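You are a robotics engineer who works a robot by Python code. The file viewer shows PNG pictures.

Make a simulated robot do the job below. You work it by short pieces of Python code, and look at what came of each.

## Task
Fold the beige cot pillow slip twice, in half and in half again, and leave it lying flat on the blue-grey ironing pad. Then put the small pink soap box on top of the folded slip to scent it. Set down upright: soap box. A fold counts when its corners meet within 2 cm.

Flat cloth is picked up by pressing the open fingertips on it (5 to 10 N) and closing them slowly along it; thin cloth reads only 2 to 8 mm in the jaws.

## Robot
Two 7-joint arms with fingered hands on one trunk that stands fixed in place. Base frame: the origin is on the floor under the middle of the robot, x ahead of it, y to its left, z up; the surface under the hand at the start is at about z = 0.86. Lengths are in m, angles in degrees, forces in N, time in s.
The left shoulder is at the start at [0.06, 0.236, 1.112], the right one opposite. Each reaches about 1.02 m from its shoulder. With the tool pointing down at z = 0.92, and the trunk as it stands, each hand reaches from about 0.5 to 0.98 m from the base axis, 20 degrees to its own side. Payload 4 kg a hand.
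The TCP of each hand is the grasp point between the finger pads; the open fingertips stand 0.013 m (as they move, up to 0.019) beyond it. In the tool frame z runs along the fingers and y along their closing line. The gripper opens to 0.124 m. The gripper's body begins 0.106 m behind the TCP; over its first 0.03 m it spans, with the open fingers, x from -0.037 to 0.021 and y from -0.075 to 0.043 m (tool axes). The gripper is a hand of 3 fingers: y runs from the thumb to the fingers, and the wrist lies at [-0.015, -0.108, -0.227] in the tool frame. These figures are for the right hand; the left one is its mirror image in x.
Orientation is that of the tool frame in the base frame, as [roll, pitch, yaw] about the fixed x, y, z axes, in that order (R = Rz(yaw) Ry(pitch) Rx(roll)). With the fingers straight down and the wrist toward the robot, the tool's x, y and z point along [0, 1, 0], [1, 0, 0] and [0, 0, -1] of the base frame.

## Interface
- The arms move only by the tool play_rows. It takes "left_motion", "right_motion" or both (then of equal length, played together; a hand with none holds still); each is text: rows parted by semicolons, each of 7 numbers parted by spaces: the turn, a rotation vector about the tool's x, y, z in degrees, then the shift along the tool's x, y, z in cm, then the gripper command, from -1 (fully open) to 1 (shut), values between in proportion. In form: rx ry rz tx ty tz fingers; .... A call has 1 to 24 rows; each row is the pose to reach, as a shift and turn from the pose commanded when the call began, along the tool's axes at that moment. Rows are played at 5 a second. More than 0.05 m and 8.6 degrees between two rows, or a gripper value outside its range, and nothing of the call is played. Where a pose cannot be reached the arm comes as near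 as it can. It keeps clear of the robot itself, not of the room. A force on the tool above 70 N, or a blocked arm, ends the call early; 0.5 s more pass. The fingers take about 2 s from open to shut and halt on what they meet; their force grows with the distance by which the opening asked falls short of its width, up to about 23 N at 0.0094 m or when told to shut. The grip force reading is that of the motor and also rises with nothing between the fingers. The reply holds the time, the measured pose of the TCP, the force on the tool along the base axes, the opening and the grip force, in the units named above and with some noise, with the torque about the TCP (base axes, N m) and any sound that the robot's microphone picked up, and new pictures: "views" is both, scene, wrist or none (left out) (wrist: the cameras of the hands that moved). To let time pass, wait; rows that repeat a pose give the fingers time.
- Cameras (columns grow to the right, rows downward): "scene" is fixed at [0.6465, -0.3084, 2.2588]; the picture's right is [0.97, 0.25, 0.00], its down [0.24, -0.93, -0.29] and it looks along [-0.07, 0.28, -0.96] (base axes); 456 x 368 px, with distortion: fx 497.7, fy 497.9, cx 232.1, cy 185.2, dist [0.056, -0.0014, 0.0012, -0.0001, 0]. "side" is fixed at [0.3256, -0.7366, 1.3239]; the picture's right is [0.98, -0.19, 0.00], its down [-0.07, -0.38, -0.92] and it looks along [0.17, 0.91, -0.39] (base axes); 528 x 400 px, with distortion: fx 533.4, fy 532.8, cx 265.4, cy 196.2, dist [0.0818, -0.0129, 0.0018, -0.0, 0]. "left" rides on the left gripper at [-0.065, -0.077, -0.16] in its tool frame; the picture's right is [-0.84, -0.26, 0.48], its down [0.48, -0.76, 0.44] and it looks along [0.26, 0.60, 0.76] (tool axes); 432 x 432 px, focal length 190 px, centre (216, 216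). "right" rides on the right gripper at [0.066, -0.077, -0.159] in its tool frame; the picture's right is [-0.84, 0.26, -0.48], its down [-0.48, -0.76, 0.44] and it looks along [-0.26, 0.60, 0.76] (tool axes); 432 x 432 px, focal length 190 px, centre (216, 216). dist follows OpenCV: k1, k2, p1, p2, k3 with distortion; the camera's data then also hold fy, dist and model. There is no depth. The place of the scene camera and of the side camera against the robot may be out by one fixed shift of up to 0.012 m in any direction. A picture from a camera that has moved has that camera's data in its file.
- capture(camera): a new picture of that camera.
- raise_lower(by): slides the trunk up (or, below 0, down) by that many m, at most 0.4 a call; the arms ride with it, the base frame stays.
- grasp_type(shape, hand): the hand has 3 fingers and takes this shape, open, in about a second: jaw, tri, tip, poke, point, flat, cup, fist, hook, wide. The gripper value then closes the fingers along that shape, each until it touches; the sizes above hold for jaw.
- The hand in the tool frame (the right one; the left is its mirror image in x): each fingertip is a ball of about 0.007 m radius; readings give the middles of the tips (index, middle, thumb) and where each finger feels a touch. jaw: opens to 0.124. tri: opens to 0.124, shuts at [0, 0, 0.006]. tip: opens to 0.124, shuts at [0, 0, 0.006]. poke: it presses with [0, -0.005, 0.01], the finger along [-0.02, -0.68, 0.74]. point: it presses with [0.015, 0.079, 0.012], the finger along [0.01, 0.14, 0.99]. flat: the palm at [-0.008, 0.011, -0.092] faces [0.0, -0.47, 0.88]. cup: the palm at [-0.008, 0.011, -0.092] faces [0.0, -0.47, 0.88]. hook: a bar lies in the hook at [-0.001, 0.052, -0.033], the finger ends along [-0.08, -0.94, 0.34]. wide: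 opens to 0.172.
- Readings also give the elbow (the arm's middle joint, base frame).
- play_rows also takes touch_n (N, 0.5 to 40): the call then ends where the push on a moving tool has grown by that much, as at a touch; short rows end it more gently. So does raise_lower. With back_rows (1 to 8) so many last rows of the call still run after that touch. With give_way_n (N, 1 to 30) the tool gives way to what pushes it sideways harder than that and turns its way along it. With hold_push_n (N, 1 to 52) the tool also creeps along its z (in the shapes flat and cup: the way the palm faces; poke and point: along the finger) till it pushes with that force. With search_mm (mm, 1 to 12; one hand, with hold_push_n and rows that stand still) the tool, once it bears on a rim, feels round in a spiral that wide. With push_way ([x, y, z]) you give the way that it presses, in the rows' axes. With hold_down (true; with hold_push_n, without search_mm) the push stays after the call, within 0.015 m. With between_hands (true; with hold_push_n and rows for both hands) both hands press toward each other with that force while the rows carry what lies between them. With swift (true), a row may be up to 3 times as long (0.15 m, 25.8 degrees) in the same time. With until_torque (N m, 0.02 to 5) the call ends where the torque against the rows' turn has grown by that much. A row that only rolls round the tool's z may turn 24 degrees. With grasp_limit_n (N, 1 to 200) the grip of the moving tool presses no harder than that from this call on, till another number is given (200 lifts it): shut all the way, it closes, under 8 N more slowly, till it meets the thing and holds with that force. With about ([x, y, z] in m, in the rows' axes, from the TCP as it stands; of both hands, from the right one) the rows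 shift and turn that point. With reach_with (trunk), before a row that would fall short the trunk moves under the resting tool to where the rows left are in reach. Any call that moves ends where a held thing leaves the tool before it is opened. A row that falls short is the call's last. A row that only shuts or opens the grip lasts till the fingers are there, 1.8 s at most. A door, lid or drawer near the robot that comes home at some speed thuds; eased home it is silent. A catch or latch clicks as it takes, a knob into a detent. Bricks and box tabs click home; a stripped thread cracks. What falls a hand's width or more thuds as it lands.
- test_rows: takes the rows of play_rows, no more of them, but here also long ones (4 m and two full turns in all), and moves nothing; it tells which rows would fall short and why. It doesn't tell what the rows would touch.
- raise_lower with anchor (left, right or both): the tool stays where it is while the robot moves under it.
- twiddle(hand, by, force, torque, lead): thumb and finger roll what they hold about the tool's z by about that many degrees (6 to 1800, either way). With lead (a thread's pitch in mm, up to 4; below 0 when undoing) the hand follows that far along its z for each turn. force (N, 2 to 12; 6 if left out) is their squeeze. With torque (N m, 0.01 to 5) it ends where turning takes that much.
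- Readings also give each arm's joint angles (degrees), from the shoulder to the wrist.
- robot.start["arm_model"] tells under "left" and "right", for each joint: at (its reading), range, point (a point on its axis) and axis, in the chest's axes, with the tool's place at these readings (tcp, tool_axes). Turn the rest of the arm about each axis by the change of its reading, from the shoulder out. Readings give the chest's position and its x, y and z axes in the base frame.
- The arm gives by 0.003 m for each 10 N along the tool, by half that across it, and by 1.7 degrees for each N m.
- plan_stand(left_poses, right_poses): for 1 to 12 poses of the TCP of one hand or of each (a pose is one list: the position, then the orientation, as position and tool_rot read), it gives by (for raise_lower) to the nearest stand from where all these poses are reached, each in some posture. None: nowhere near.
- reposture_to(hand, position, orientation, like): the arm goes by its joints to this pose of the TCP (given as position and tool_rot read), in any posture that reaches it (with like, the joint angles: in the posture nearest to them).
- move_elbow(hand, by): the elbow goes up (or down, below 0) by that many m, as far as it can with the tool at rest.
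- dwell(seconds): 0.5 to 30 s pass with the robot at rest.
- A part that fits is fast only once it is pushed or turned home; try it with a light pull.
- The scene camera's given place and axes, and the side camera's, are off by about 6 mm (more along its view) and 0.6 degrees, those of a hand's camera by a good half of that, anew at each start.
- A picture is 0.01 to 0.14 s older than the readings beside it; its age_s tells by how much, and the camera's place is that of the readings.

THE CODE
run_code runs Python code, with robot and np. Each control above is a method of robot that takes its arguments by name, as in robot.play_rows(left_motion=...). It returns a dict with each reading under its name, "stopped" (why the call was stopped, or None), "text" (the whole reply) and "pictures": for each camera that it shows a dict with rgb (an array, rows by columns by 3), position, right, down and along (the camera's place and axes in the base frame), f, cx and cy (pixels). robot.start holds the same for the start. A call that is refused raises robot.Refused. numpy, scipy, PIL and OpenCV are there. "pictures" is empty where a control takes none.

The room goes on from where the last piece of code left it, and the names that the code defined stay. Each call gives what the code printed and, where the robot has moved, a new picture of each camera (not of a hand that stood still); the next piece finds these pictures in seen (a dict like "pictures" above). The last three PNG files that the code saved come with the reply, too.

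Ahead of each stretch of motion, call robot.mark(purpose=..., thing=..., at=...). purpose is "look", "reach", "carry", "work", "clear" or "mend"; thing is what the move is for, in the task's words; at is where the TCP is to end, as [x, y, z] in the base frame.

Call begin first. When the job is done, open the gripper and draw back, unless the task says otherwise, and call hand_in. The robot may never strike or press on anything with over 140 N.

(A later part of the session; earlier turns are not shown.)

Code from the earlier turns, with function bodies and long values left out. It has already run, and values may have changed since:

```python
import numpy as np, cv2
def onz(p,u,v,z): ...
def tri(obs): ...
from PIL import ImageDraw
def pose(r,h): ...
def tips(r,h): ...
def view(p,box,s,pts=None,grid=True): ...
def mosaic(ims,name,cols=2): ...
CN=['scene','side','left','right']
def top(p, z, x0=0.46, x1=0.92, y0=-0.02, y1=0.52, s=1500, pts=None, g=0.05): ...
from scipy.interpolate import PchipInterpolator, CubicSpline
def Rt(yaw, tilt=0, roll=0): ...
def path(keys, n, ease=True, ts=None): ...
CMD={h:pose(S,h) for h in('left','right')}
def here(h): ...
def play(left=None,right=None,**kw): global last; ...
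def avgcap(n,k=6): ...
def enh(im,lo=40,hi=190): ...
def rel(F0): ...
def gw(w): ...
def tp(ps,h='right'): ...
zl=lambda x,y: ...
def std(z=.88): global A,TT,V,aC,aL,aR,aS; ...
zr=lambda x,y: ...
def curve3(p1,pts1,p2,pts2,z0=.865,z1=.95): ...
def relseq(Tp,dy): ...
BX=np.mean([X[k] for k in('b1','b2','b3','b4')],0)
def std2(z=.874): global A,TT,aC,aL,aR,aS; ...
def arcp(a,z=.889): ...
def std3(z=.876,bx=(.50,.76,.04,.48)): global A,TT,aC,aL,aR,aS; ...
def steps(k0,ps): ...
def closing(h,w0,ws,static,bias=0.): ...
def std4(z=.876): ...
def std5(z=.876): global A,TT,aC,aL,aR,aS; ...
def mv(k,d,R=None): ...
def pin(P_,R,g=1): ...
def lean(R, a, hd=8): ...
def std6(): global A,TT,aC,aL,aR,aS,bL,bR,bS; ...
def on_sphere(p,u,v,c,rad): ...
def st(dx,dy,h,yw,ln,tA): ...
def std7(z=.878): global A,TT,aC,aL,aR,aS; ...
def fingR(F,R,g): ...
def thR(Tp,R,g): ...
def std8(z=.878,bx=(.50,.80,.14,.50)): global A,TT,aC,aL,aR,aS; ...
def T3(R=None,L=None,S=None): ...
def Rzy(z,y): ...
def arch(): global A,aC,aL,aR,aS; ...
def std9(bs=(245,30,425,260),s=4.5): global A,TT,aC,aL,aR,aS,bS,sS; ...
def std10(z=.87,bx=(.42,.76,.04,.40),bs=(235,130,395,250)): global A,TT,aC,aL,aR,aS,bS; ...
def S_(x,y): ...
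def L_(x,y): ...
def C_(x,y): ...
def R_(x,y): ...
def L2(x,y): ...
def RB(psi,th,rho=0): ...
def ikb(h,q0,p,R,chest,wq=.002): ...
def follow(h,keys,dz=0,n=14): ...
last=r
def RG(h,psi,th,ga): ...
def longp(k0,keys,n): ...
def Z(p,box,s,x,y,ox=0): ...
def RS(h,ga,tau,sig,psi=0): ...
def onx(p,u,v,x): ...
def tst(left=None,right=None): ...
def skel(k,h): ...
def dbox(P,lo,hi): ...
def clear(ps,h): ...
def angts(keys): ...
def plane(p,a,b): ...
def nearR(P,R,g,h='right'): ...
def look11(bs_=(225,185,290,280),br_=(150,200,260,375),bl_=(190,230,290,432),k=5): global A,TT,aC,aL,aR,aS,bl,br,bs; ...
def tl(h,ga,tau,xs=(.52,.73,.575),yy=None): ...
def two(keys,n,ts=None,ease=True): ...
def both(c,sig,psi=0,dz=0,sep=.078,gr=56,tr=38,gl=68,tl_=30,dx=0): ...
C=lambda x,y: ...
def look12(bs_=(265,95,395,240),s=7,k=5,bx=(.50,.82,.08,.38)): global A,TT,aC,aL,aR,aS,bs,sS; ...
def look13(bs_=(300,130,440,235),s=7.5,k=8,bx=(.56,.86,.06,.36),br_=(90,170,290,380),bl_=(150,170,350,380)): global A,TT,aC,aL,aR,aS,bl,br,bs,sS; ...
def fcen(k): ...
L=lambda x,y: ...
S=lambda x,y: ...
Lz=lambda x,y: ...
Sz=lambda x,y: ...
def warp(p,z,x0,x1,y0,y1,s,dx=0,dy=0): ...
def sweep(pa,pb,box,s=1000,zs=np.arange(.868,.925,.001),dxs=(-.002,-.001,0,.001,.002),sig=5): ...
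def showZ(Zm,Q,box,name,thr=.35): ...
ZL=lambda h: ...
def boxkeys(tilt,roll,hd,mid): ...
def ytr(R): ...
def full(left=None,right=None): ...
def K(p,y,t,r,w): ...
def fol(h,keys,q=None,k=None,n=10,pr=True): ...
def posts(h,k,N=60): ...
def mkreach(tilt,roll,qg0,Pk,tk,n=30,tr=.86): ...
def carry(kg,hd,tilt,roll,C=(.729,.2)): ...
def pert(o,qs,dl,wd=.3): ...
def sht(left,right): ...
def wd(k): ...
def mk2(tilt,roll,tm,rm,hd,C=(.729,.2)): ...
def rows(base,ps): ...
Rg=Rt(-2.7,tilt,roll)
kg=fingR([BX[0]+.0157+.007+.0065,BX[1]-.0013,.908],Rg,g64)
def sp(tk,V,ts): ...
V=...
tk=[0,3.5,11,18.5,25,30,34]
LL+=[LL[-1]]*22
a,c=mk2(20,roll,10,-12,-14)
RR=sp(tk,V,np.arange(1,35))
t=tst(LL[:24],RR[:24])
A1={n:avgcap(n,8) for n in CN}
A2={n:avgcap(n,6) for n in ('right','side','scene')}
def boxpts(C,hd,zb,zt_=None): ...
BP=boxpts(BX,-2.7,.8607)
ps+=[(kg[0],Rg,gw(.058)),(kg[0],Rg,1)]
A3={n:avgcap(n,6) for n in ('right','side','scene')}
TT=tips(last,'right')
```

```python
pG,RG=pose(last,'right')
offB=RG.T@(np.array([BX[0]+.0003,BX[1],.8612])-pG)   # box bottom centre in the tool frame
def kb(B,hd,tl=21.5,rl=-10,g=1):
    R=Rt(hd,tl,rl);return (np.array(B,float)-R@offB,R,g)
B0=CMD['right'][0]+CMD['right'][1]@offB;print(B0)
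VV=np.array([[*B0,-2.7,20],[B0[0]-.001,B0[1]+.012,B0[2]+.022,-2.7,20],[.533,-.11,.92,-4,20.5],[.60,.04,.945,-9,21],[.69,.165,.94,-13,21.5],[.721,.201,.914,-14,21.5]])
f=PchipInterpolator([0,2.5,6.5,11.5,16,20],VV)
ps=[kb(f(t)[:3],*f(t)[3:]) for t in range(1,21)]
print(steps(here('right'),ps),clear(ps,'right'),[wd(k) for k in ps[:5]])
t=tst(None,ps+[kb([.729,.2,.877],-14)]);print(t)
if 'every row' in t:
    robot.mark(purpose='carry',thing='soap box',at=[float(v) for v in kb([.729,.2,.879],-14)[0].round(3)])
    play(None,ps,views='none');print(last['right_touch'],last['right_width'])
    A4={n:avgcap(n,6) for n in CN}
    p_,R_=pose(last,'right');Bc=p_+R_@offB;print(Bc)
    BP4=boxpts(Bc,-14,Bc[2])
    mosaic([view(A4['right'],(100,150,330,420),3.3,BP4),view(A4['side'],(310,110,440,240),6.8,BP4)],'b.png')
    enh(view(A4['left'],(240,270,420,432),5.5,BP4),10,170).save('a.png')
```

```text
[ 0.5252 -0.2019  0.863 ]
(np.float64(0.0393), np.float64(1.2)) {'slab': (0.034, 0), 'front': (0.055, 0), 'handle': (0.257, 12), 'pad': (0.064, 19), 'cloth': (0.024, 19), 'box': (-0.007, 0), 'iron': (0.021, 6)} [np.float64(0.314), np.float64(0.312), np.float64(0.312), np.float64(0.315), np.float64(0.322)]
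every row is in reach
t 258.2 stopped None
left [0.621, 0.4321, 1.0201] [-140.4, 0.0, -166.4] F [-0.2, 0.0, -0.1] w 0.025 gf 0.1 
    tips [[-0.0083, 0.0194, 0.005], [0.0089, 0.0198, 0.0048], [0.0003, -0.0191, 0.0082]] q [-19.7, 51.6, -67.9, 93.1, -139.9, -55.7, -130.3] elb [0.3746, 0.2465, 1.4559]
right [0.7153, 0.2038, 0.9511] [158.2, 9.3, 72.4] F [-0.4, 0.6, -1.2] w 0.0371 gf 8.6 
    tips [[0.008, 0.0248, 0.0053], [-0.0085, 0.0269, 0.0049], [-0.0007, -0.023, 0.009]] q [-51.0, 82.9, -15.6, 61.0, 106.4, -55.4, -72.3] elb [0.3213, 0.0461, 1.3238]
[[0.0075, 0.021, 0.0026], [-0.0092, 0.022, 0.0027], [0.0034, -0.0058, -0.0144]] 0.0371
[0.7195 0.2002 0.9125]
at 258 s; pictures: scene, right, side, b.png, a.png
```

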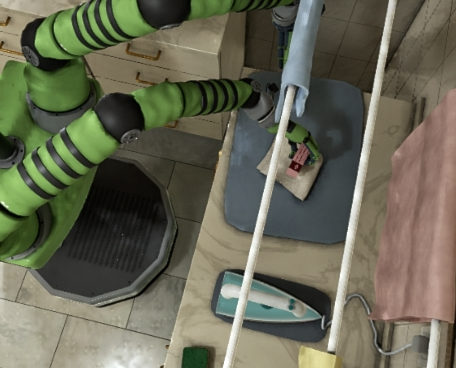

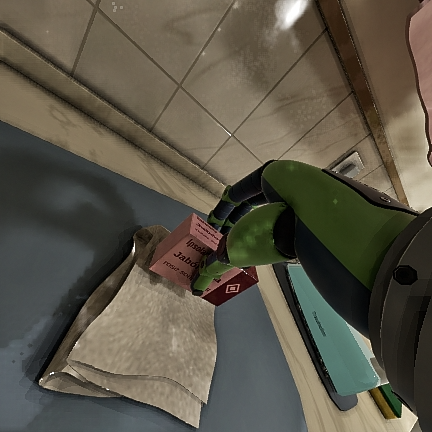

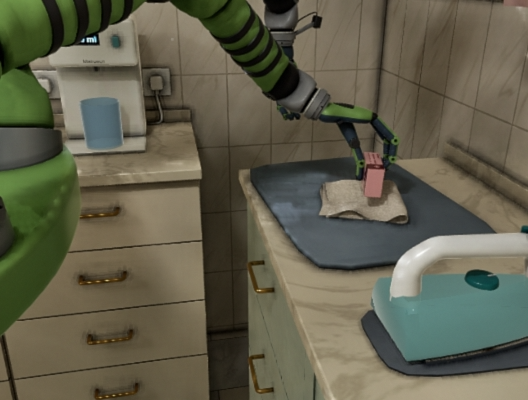

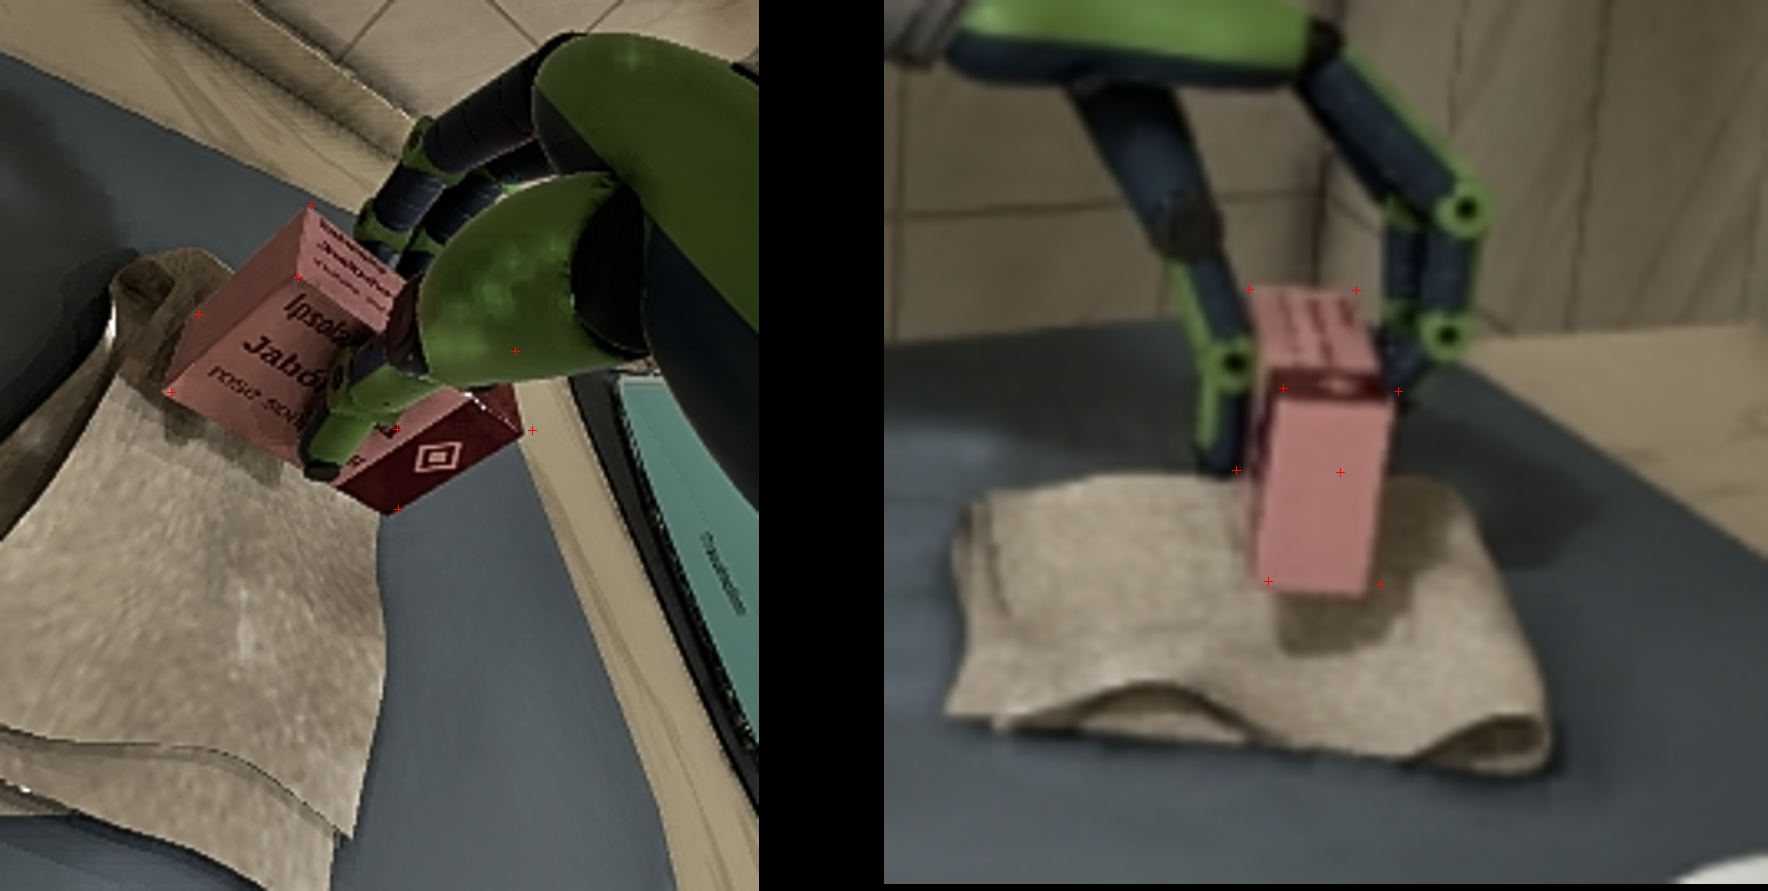

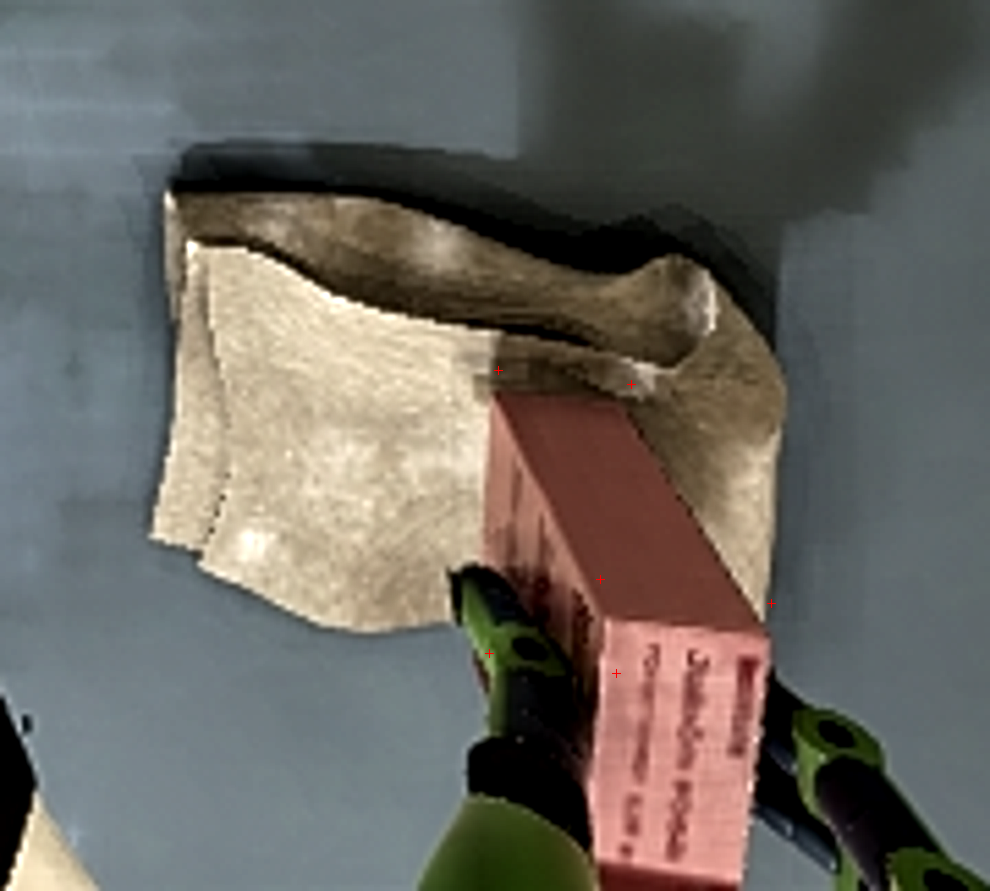

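```python
def cornerlook(A,name='a.png'):
    mosaic([enh(view(A['right'],(20,215,240,432),4),10,170),enh(view(A['left'],(255,290,395,420),6.6),10,170)],name)
cornerlook(A4,'c.png')
ps=[kb(np.array([.721,.201,.914])+(np.array([.727,.201,.891])-np.array([.721,.201,.914]))*t,-14,21.5+.5*t) for t in np.linspace(0,1,6)[1:]]
play(None,ps,views='none',touch_n=4)
A5={n:avgcap(n,6) for n in CN}
p_,R_=pose(last,'right');Bc=p_+R_@offB;print(Bc)
cornerlook(A5)
view(A5['side'],(310,120,440,240),7).save('b.png')
```

```text
t 259.7 stopped None
left [0.6209, 0.4321, 1.0201] [-140.4, 0.0, -166.4] F [0.4, -0.2, -0.3] w 0.025 gf 0.1 
    tips [[-0.0083, 0.0194, 0.005], [0.0089, 0.0198, 0.0048], [0.0003, -0.0191, 0.0082]] q [-19.8, 51.6, -67.9, 93.0, -140.0, -55.8, -130.3] elb [0.3746, 0.2465, 1.4559]
right [0.7209, 0.205, 0.9275] [157.8, 9.0, 72.4] F [-0.2, -0.2, -0.9] w 0.0362 gf 9.4 
    tips [[0.008, 0.0248, 0.0053], [-0.0085, 0.0269, 0.0049], [0.0017, -0.0239, 0.0081]] q [-50.7, 86.2, -17.2, 58.3, 107.2, -54.4, -71.6] elb [0.3198, 0.0527, 1.3067]
[0.7254 0.2016 0.889 ]
at 260 s; pictures: scene, right, side, c.png, a.png, b.png
```

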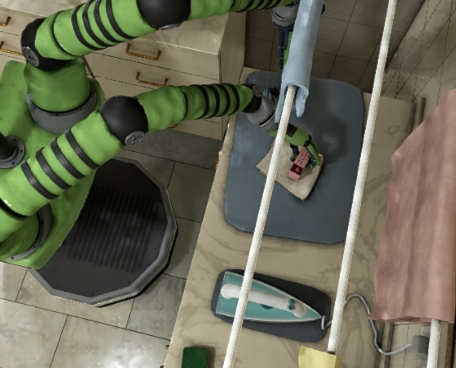

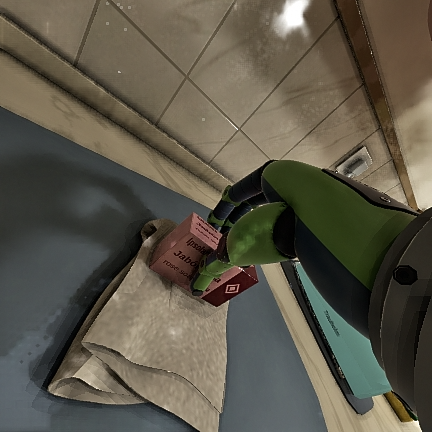

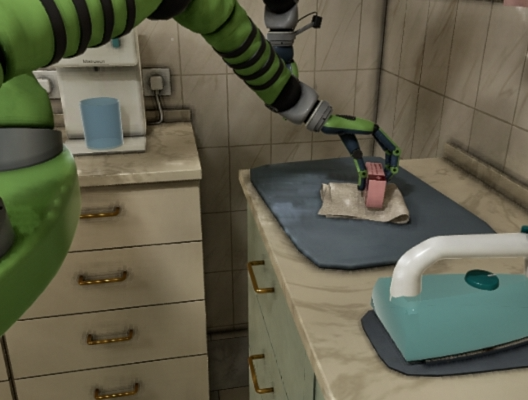

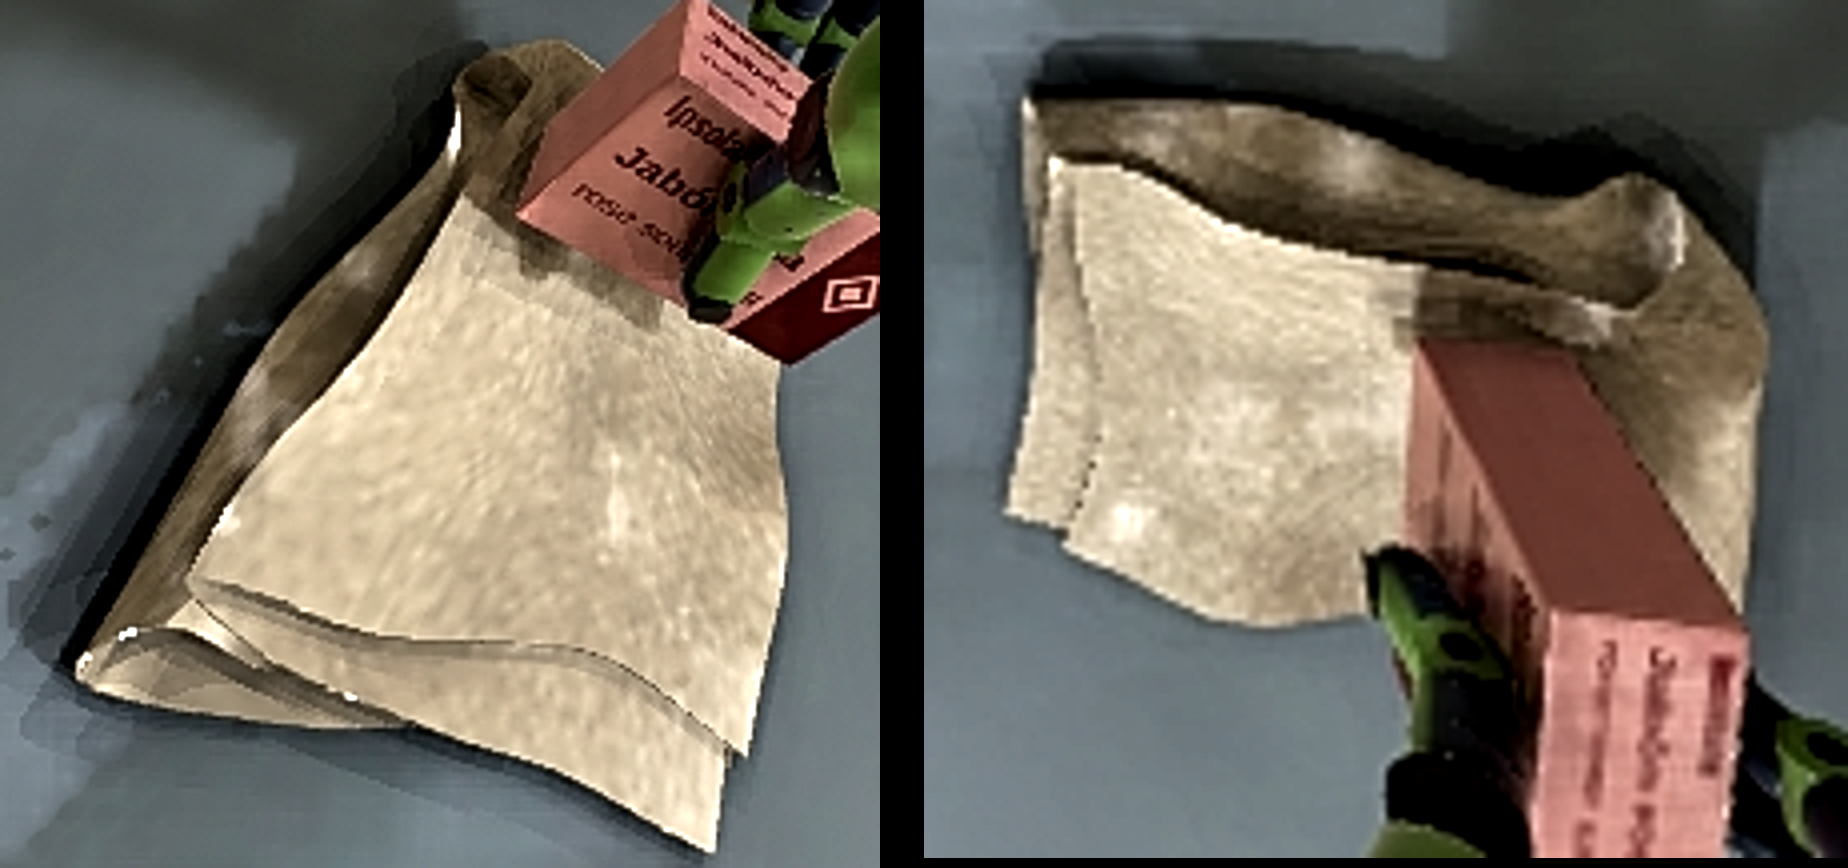

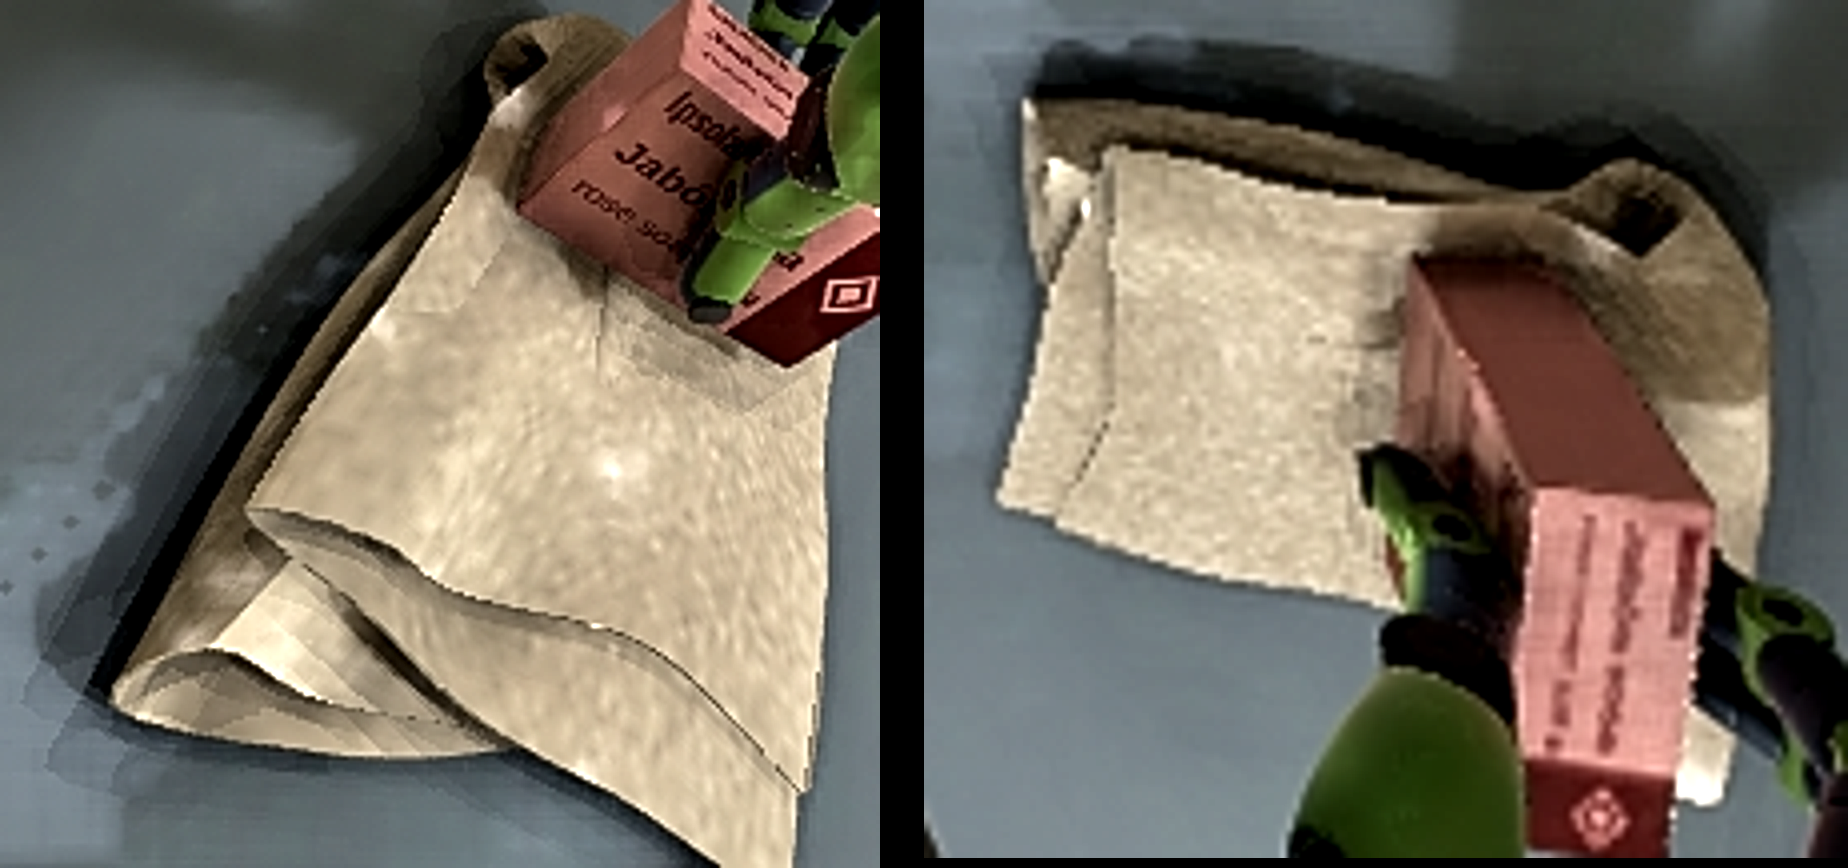

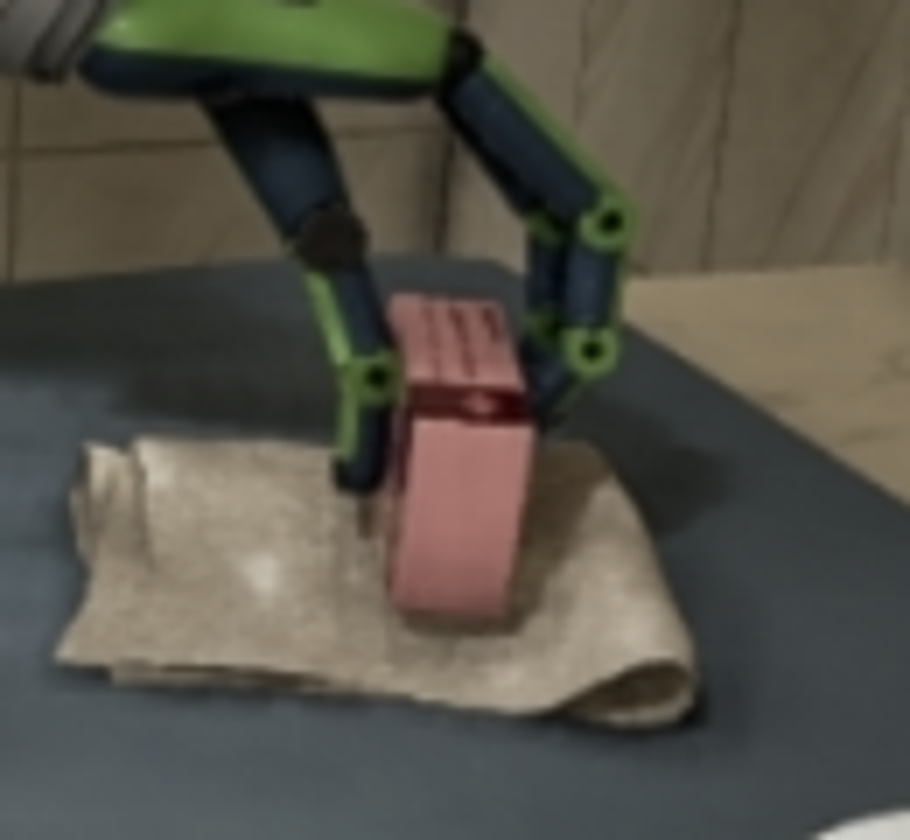

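```python
A5={n:avgcap(n,12) for n in CN}
def vg(p,box,s,lo=10,hi=170,step=5):
    im=enh(view(p,box,s),lo,hi);d=ImageDraw.Draw(im,'RGBA')
    for u in range(-(-box[0]//step)*step,box[2],step):
        x=(u-box[0]+.5)*s-.5;d.line([x,0,x,8],fill=(255,255,0,255));d.text((x-8,9),str(u),fill=(255,255,0)) if u%10==0 else None
    for v in range(-(-box[1]//step)*step,box[3],step):
        y=(v-box[1]+.5)*s-.5;d.line([0,y,8,y],fill=(255,255,0,255));d.text((9,y-5),str(v),fill=(255,255,0)) if v%10==0 else None
    return im
mosaic([vg(A5['right'],(35,325,145,425),8),vg(A5['left'],(260,295,310,380),9.4)],'a.png')
mosaic([vg(A5['side'],(312,172,372,227),13,10,200),vg(A4['side'],(312,172,372,227),13,10,200)],'b.png')
mosaic([enh(top(A5['scene'],.885,.56,.82,.08,.34,3000,None,.02),10,200),enh(top(A1['scene'],.885,.56,.82,.08,.34,3000,None,.02),10,200)],'c.png')
```

```text
at 260 s; pictures: a.png, b.png, c.png
```

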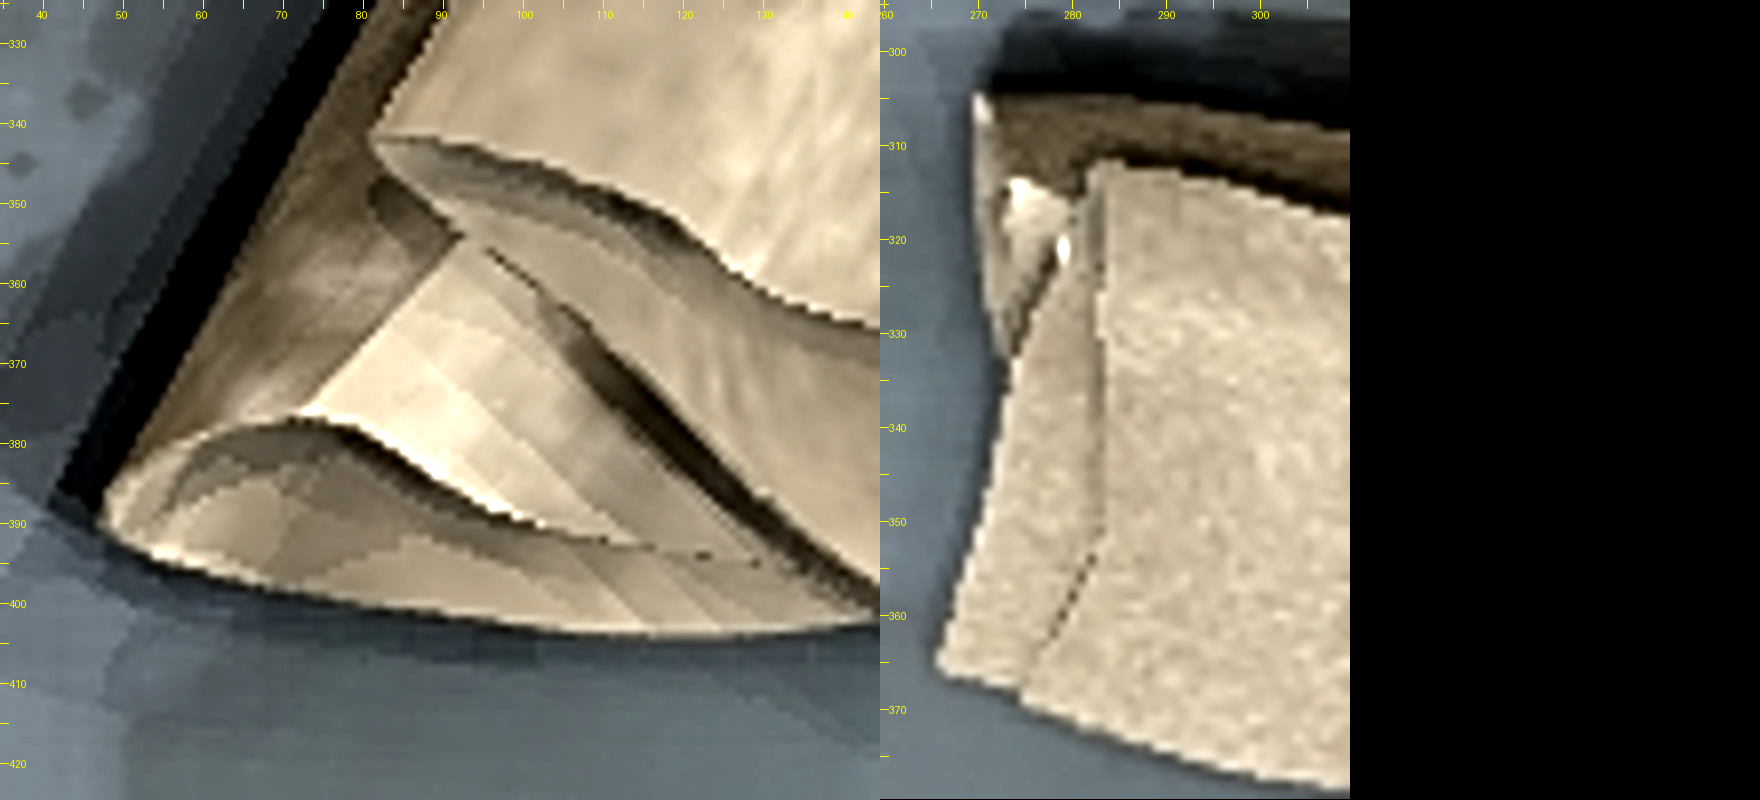

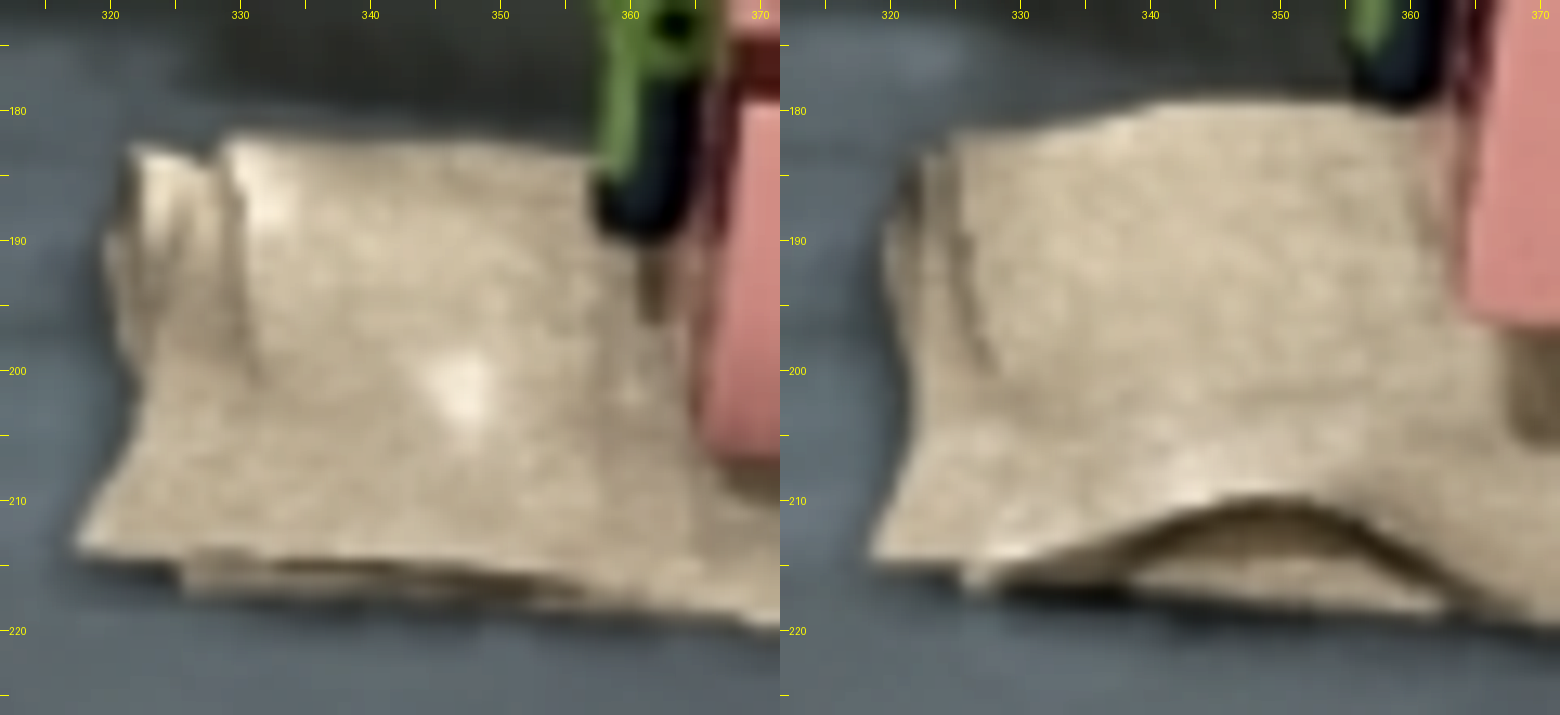

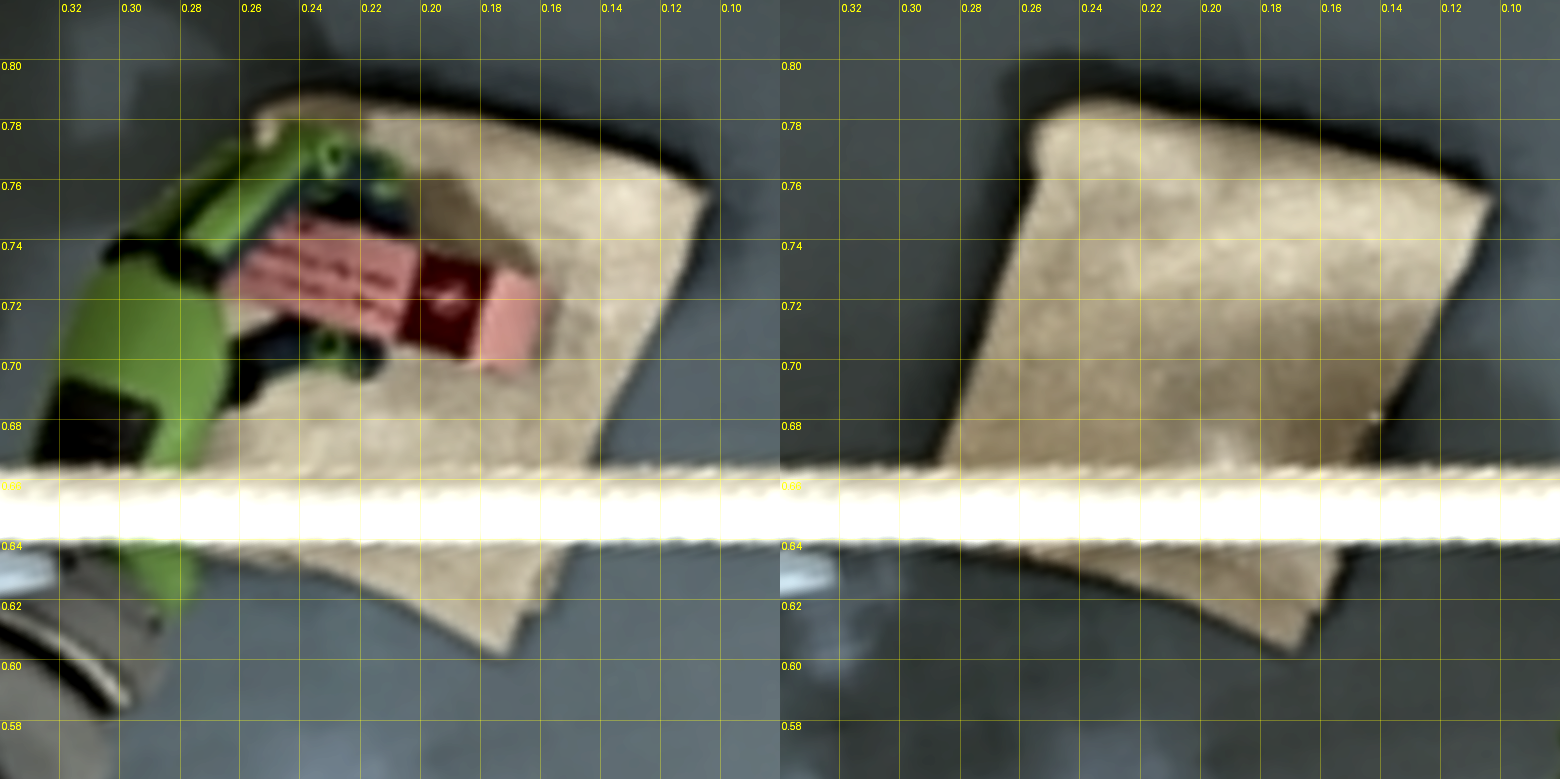

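```python
r5,l5,s5=A5['right'],A5['left'],A5['side']
LC=tri([(r5,47.5,389),(l5,269.7,304.5)]);print('LC apex',LC)
RC=tri([(r5,80.5,342.3),(l5,282.3,311.8)]);print('RC apex',RC, tri([(r5,80.5,342.3),(l5,282.3,311.8),(s5,328.8,182.2)]))
LCt=tri([(r5,72,376.8),(l5,272.5,314)]);print('LC top',LCt,tri([(r5,72,376.8),(l5,272.5,314),(s5,322,183)]))
print(np.linalg.norm(LC[0]-RC[0]),(RC[0]-LC[0]))
print('FR',tri([(l5,265.5,365.8),(s5,317.2,213.8)]),'NR',tri([(l5,274.5,369.2),(r5,220.8,413)]))
print('NL',onz(s5,325.3,217.2,.872))
r4,l4,s4=A4['right'],A4['left'],A4['side']
b4r=(20,215,240,432);b4l=(255,290,395,420)
LC4=tri([Z(r4,b4r,4,76,675),Z(l4,b4l,6.6,1024,97,924)]);RC4=tri([Z(r4,b4r,4,188,582),Z(l4,b4l,6.6,1050,157,924)]);print(LC4,RC4,np.linalg.norm(LC4[0]-RC4[0]))
print('FR4',tri([Z(r4,b4r,4,716,853),Z(l4,b4l,6.6,1004,514,924)]),tri([Z(l4,b4l,6.6,1004,514,924),(s4,318.3,214.3)]),'NR4',tri([Z(r4,b4r,4,747,757),Z(l4,b4l,6.6,1062,547,924)]))
mosaic([vg(A5['right'],(180,372,240,432),14),vg(A4['right'],(180,372,240,432),14)],'a.png')
mosaic([vg(A5['left'],(260,345,300,385),20),vg(A4['left'],(260,345,300,385),20)],'b.png')
```

```text
LC apex (array([0.6408, 0.2978, 0.892 ]), [0.0, 0.0])
RC apex (array([0.6573, 0.2921, 0.9057]), [0.0007, 0.0007]) (array([0.6582, 0.2872, 0.8946]), [0.0031, 0.0029, 0.0017])
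LC top (array([0.6422, 0.2926, 0.9088]), [0.0005, 0.0005]) (array([0.6425, 0.2862, 0.8944]), [0.0036, 0.0035, 0.0017])
0.02223198222475383 [ 0.0166 -0.0057  0.0137]
FR (array([0.6001, 0.1708, 0.8761]), [0.0003, 0.0003]) NR (array([0.6177, 0.1849, 0.8948]), [0.0021, 0.0021])
NL [0.6135 0.1612 0.872 ]
(array([0.6407, 0.2981, 0.8915]), [0.0001, 0.0001]) (array([0.6457, 0.2929, 0.9098]), [0.0014, 0.0014]) 0.019737205041759093
FR4 (array([0.6071, 0.196 , 0.9031]), [0.001, 0.001]) (array([0.6014, 0.1678, 0.8763]), [0.0003, 0.0003]) NR4 (array([0.6185, 0.1838, 0.9007]), [0.0015, 0.0015])
at 260 s; pictures: a.png, b.png
```

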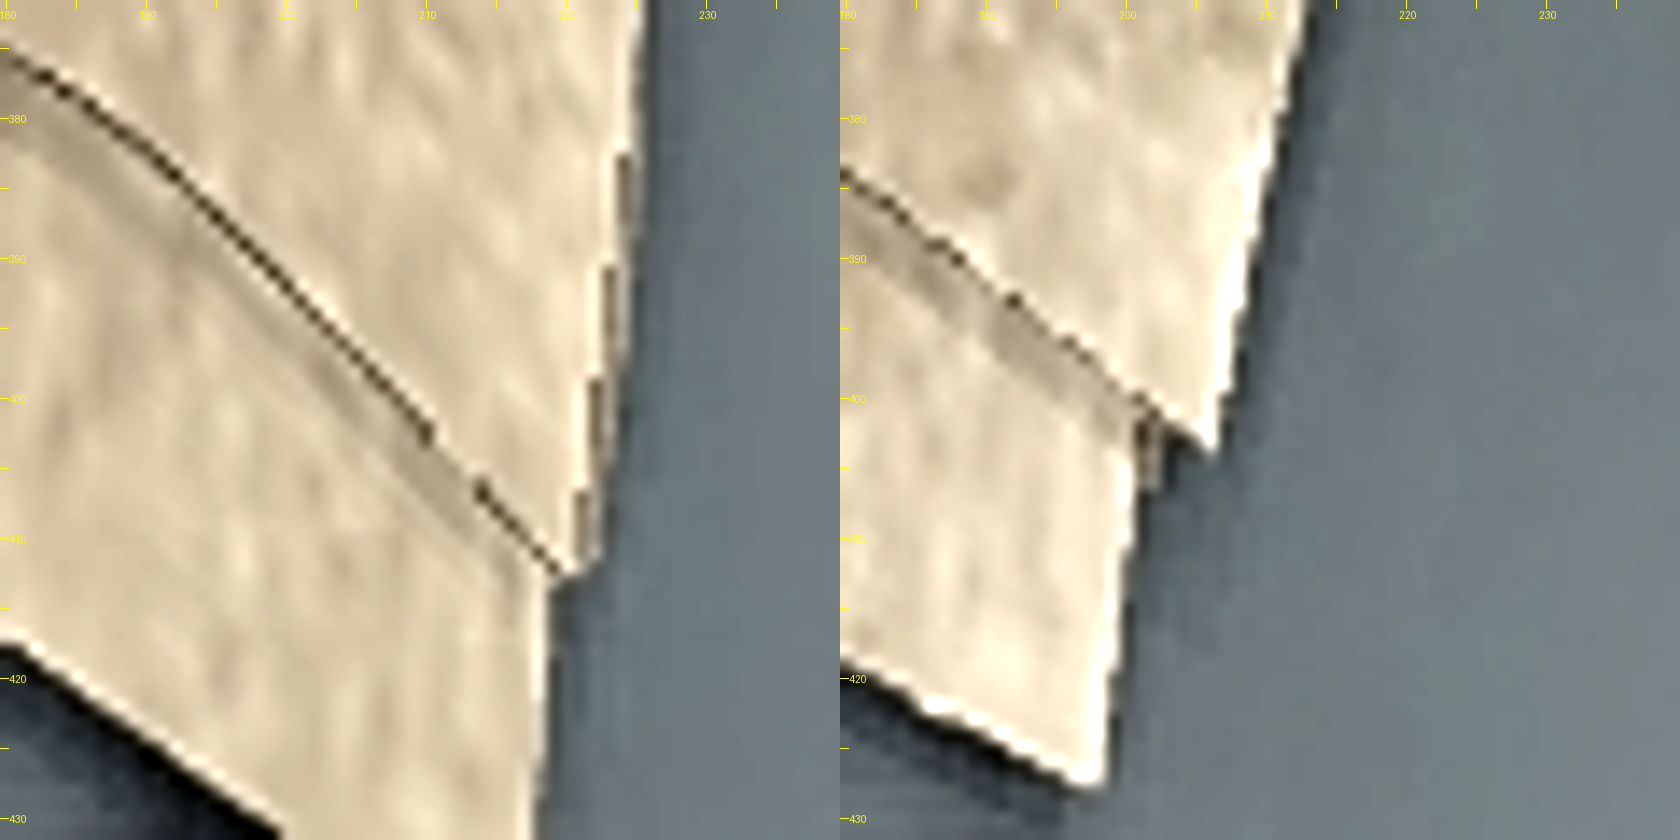

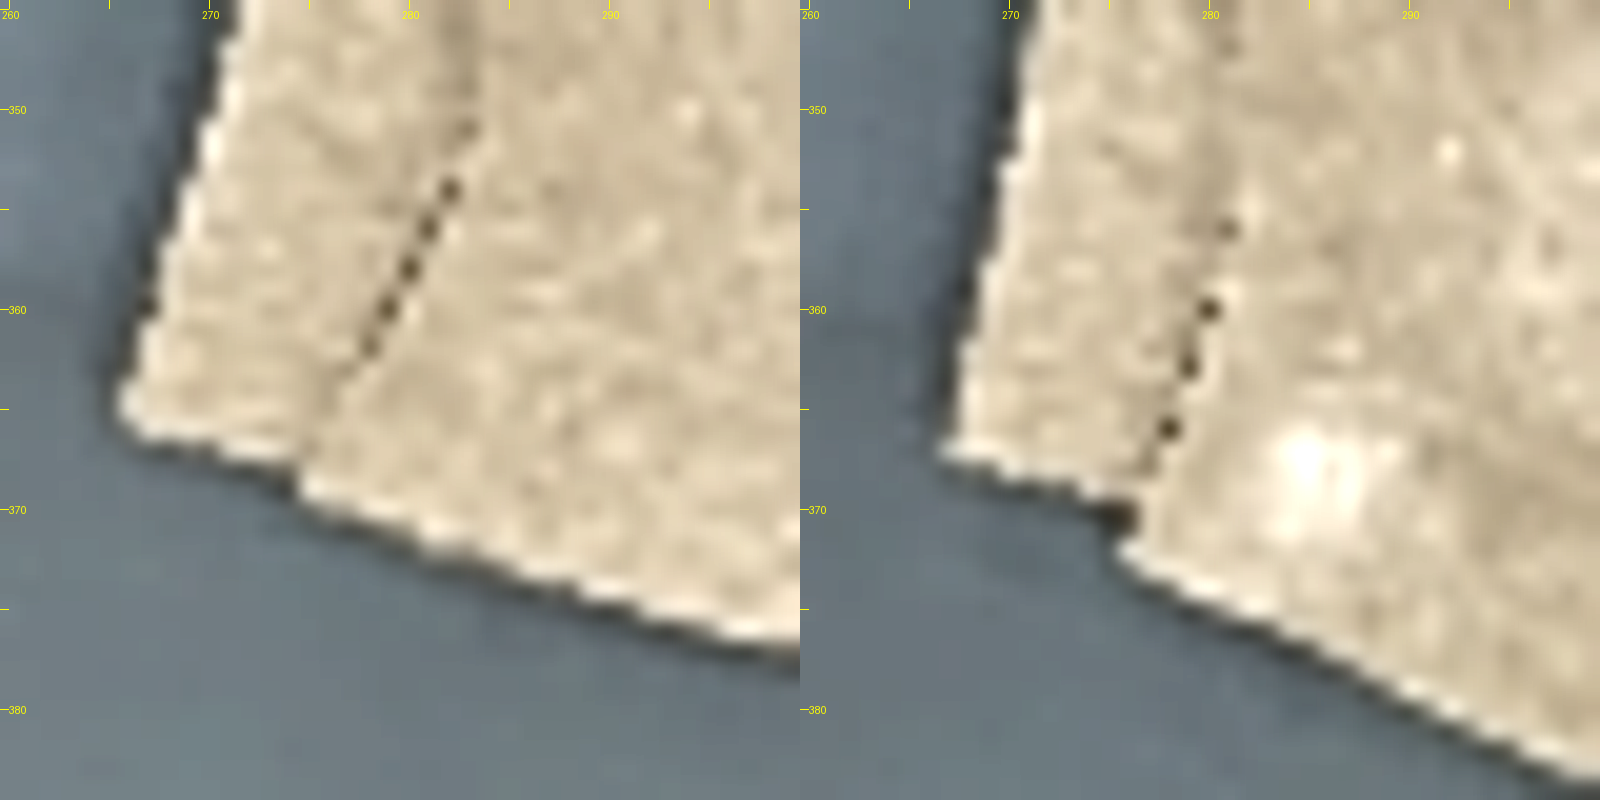

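```python
def mv(B1,hd1,n=4,tl=22.5,**kw):
    global Bcur,hcur,tcur
    ps=[kb(Bcur+(np.array(B1)-Bcur)*t,hcur+(hd1-hcur)*t,tcur+(tl-tcur)*t) for t in np.linspace(0,1,n+1)[1:]]
    Bcur,hcur,tcur=np.array(B1,float),hd1,tl
    return ps
Bcur,hcur,tcur=np.array([.727,.201,.891]),-14,22
ps=mv([.722,.2,.887],-8);print(tst(None,ps))
play(None,ps,views='none',touch_n=4)
A6={n:avgcap(n,10) for n in CN}
p_,R_=pose(last,'right');print(p_+R_@offB)
cornerlook(A6)
mosaic([vg(A6['side'],(310,150,420,235),9,10,200),vg(A6['left'],(260,295,310,380),9)],'b.png')
```

```text
every row is in reach
t 261.4 stopped None
left [0.621, 0.4321, 1.0201] [-140.4, 0.0, -166.4] F [0.4, 0.1, -0.1] w 0.025 gf 0.1 
    tips [[-0.0083, 0.0194, 0.005], [0.0089, 0.0198, 0.0048], [0.0003, -0.0191, 0.0082]] q [-19.7, 51.6, -67.9, 93.0, -140.0, -55.8, -130.3] elb [0.3746, 0.2465, 1.4559]
right [0.7155, 0.2033, 0.9246] [157.2, 9.2, 78.1] F [-0.3, -0.2, -0.7] w 0.0355 gf 8.6 
    tips [[0.008, 0.0248, 0.0053], [-0.0085, 0.0269, 0.0049], [0.0007, -0.0227, 0.0078]] q [-52.5, 83.8, -19.2, 65.7, 101.6, -48.0, -66.9] elb [0.3125, 0.0514, 1.3225]
[0.7207 0.2001 0.8861]
at 261 s; pictures: scene, right, side, a.png, b.png
```

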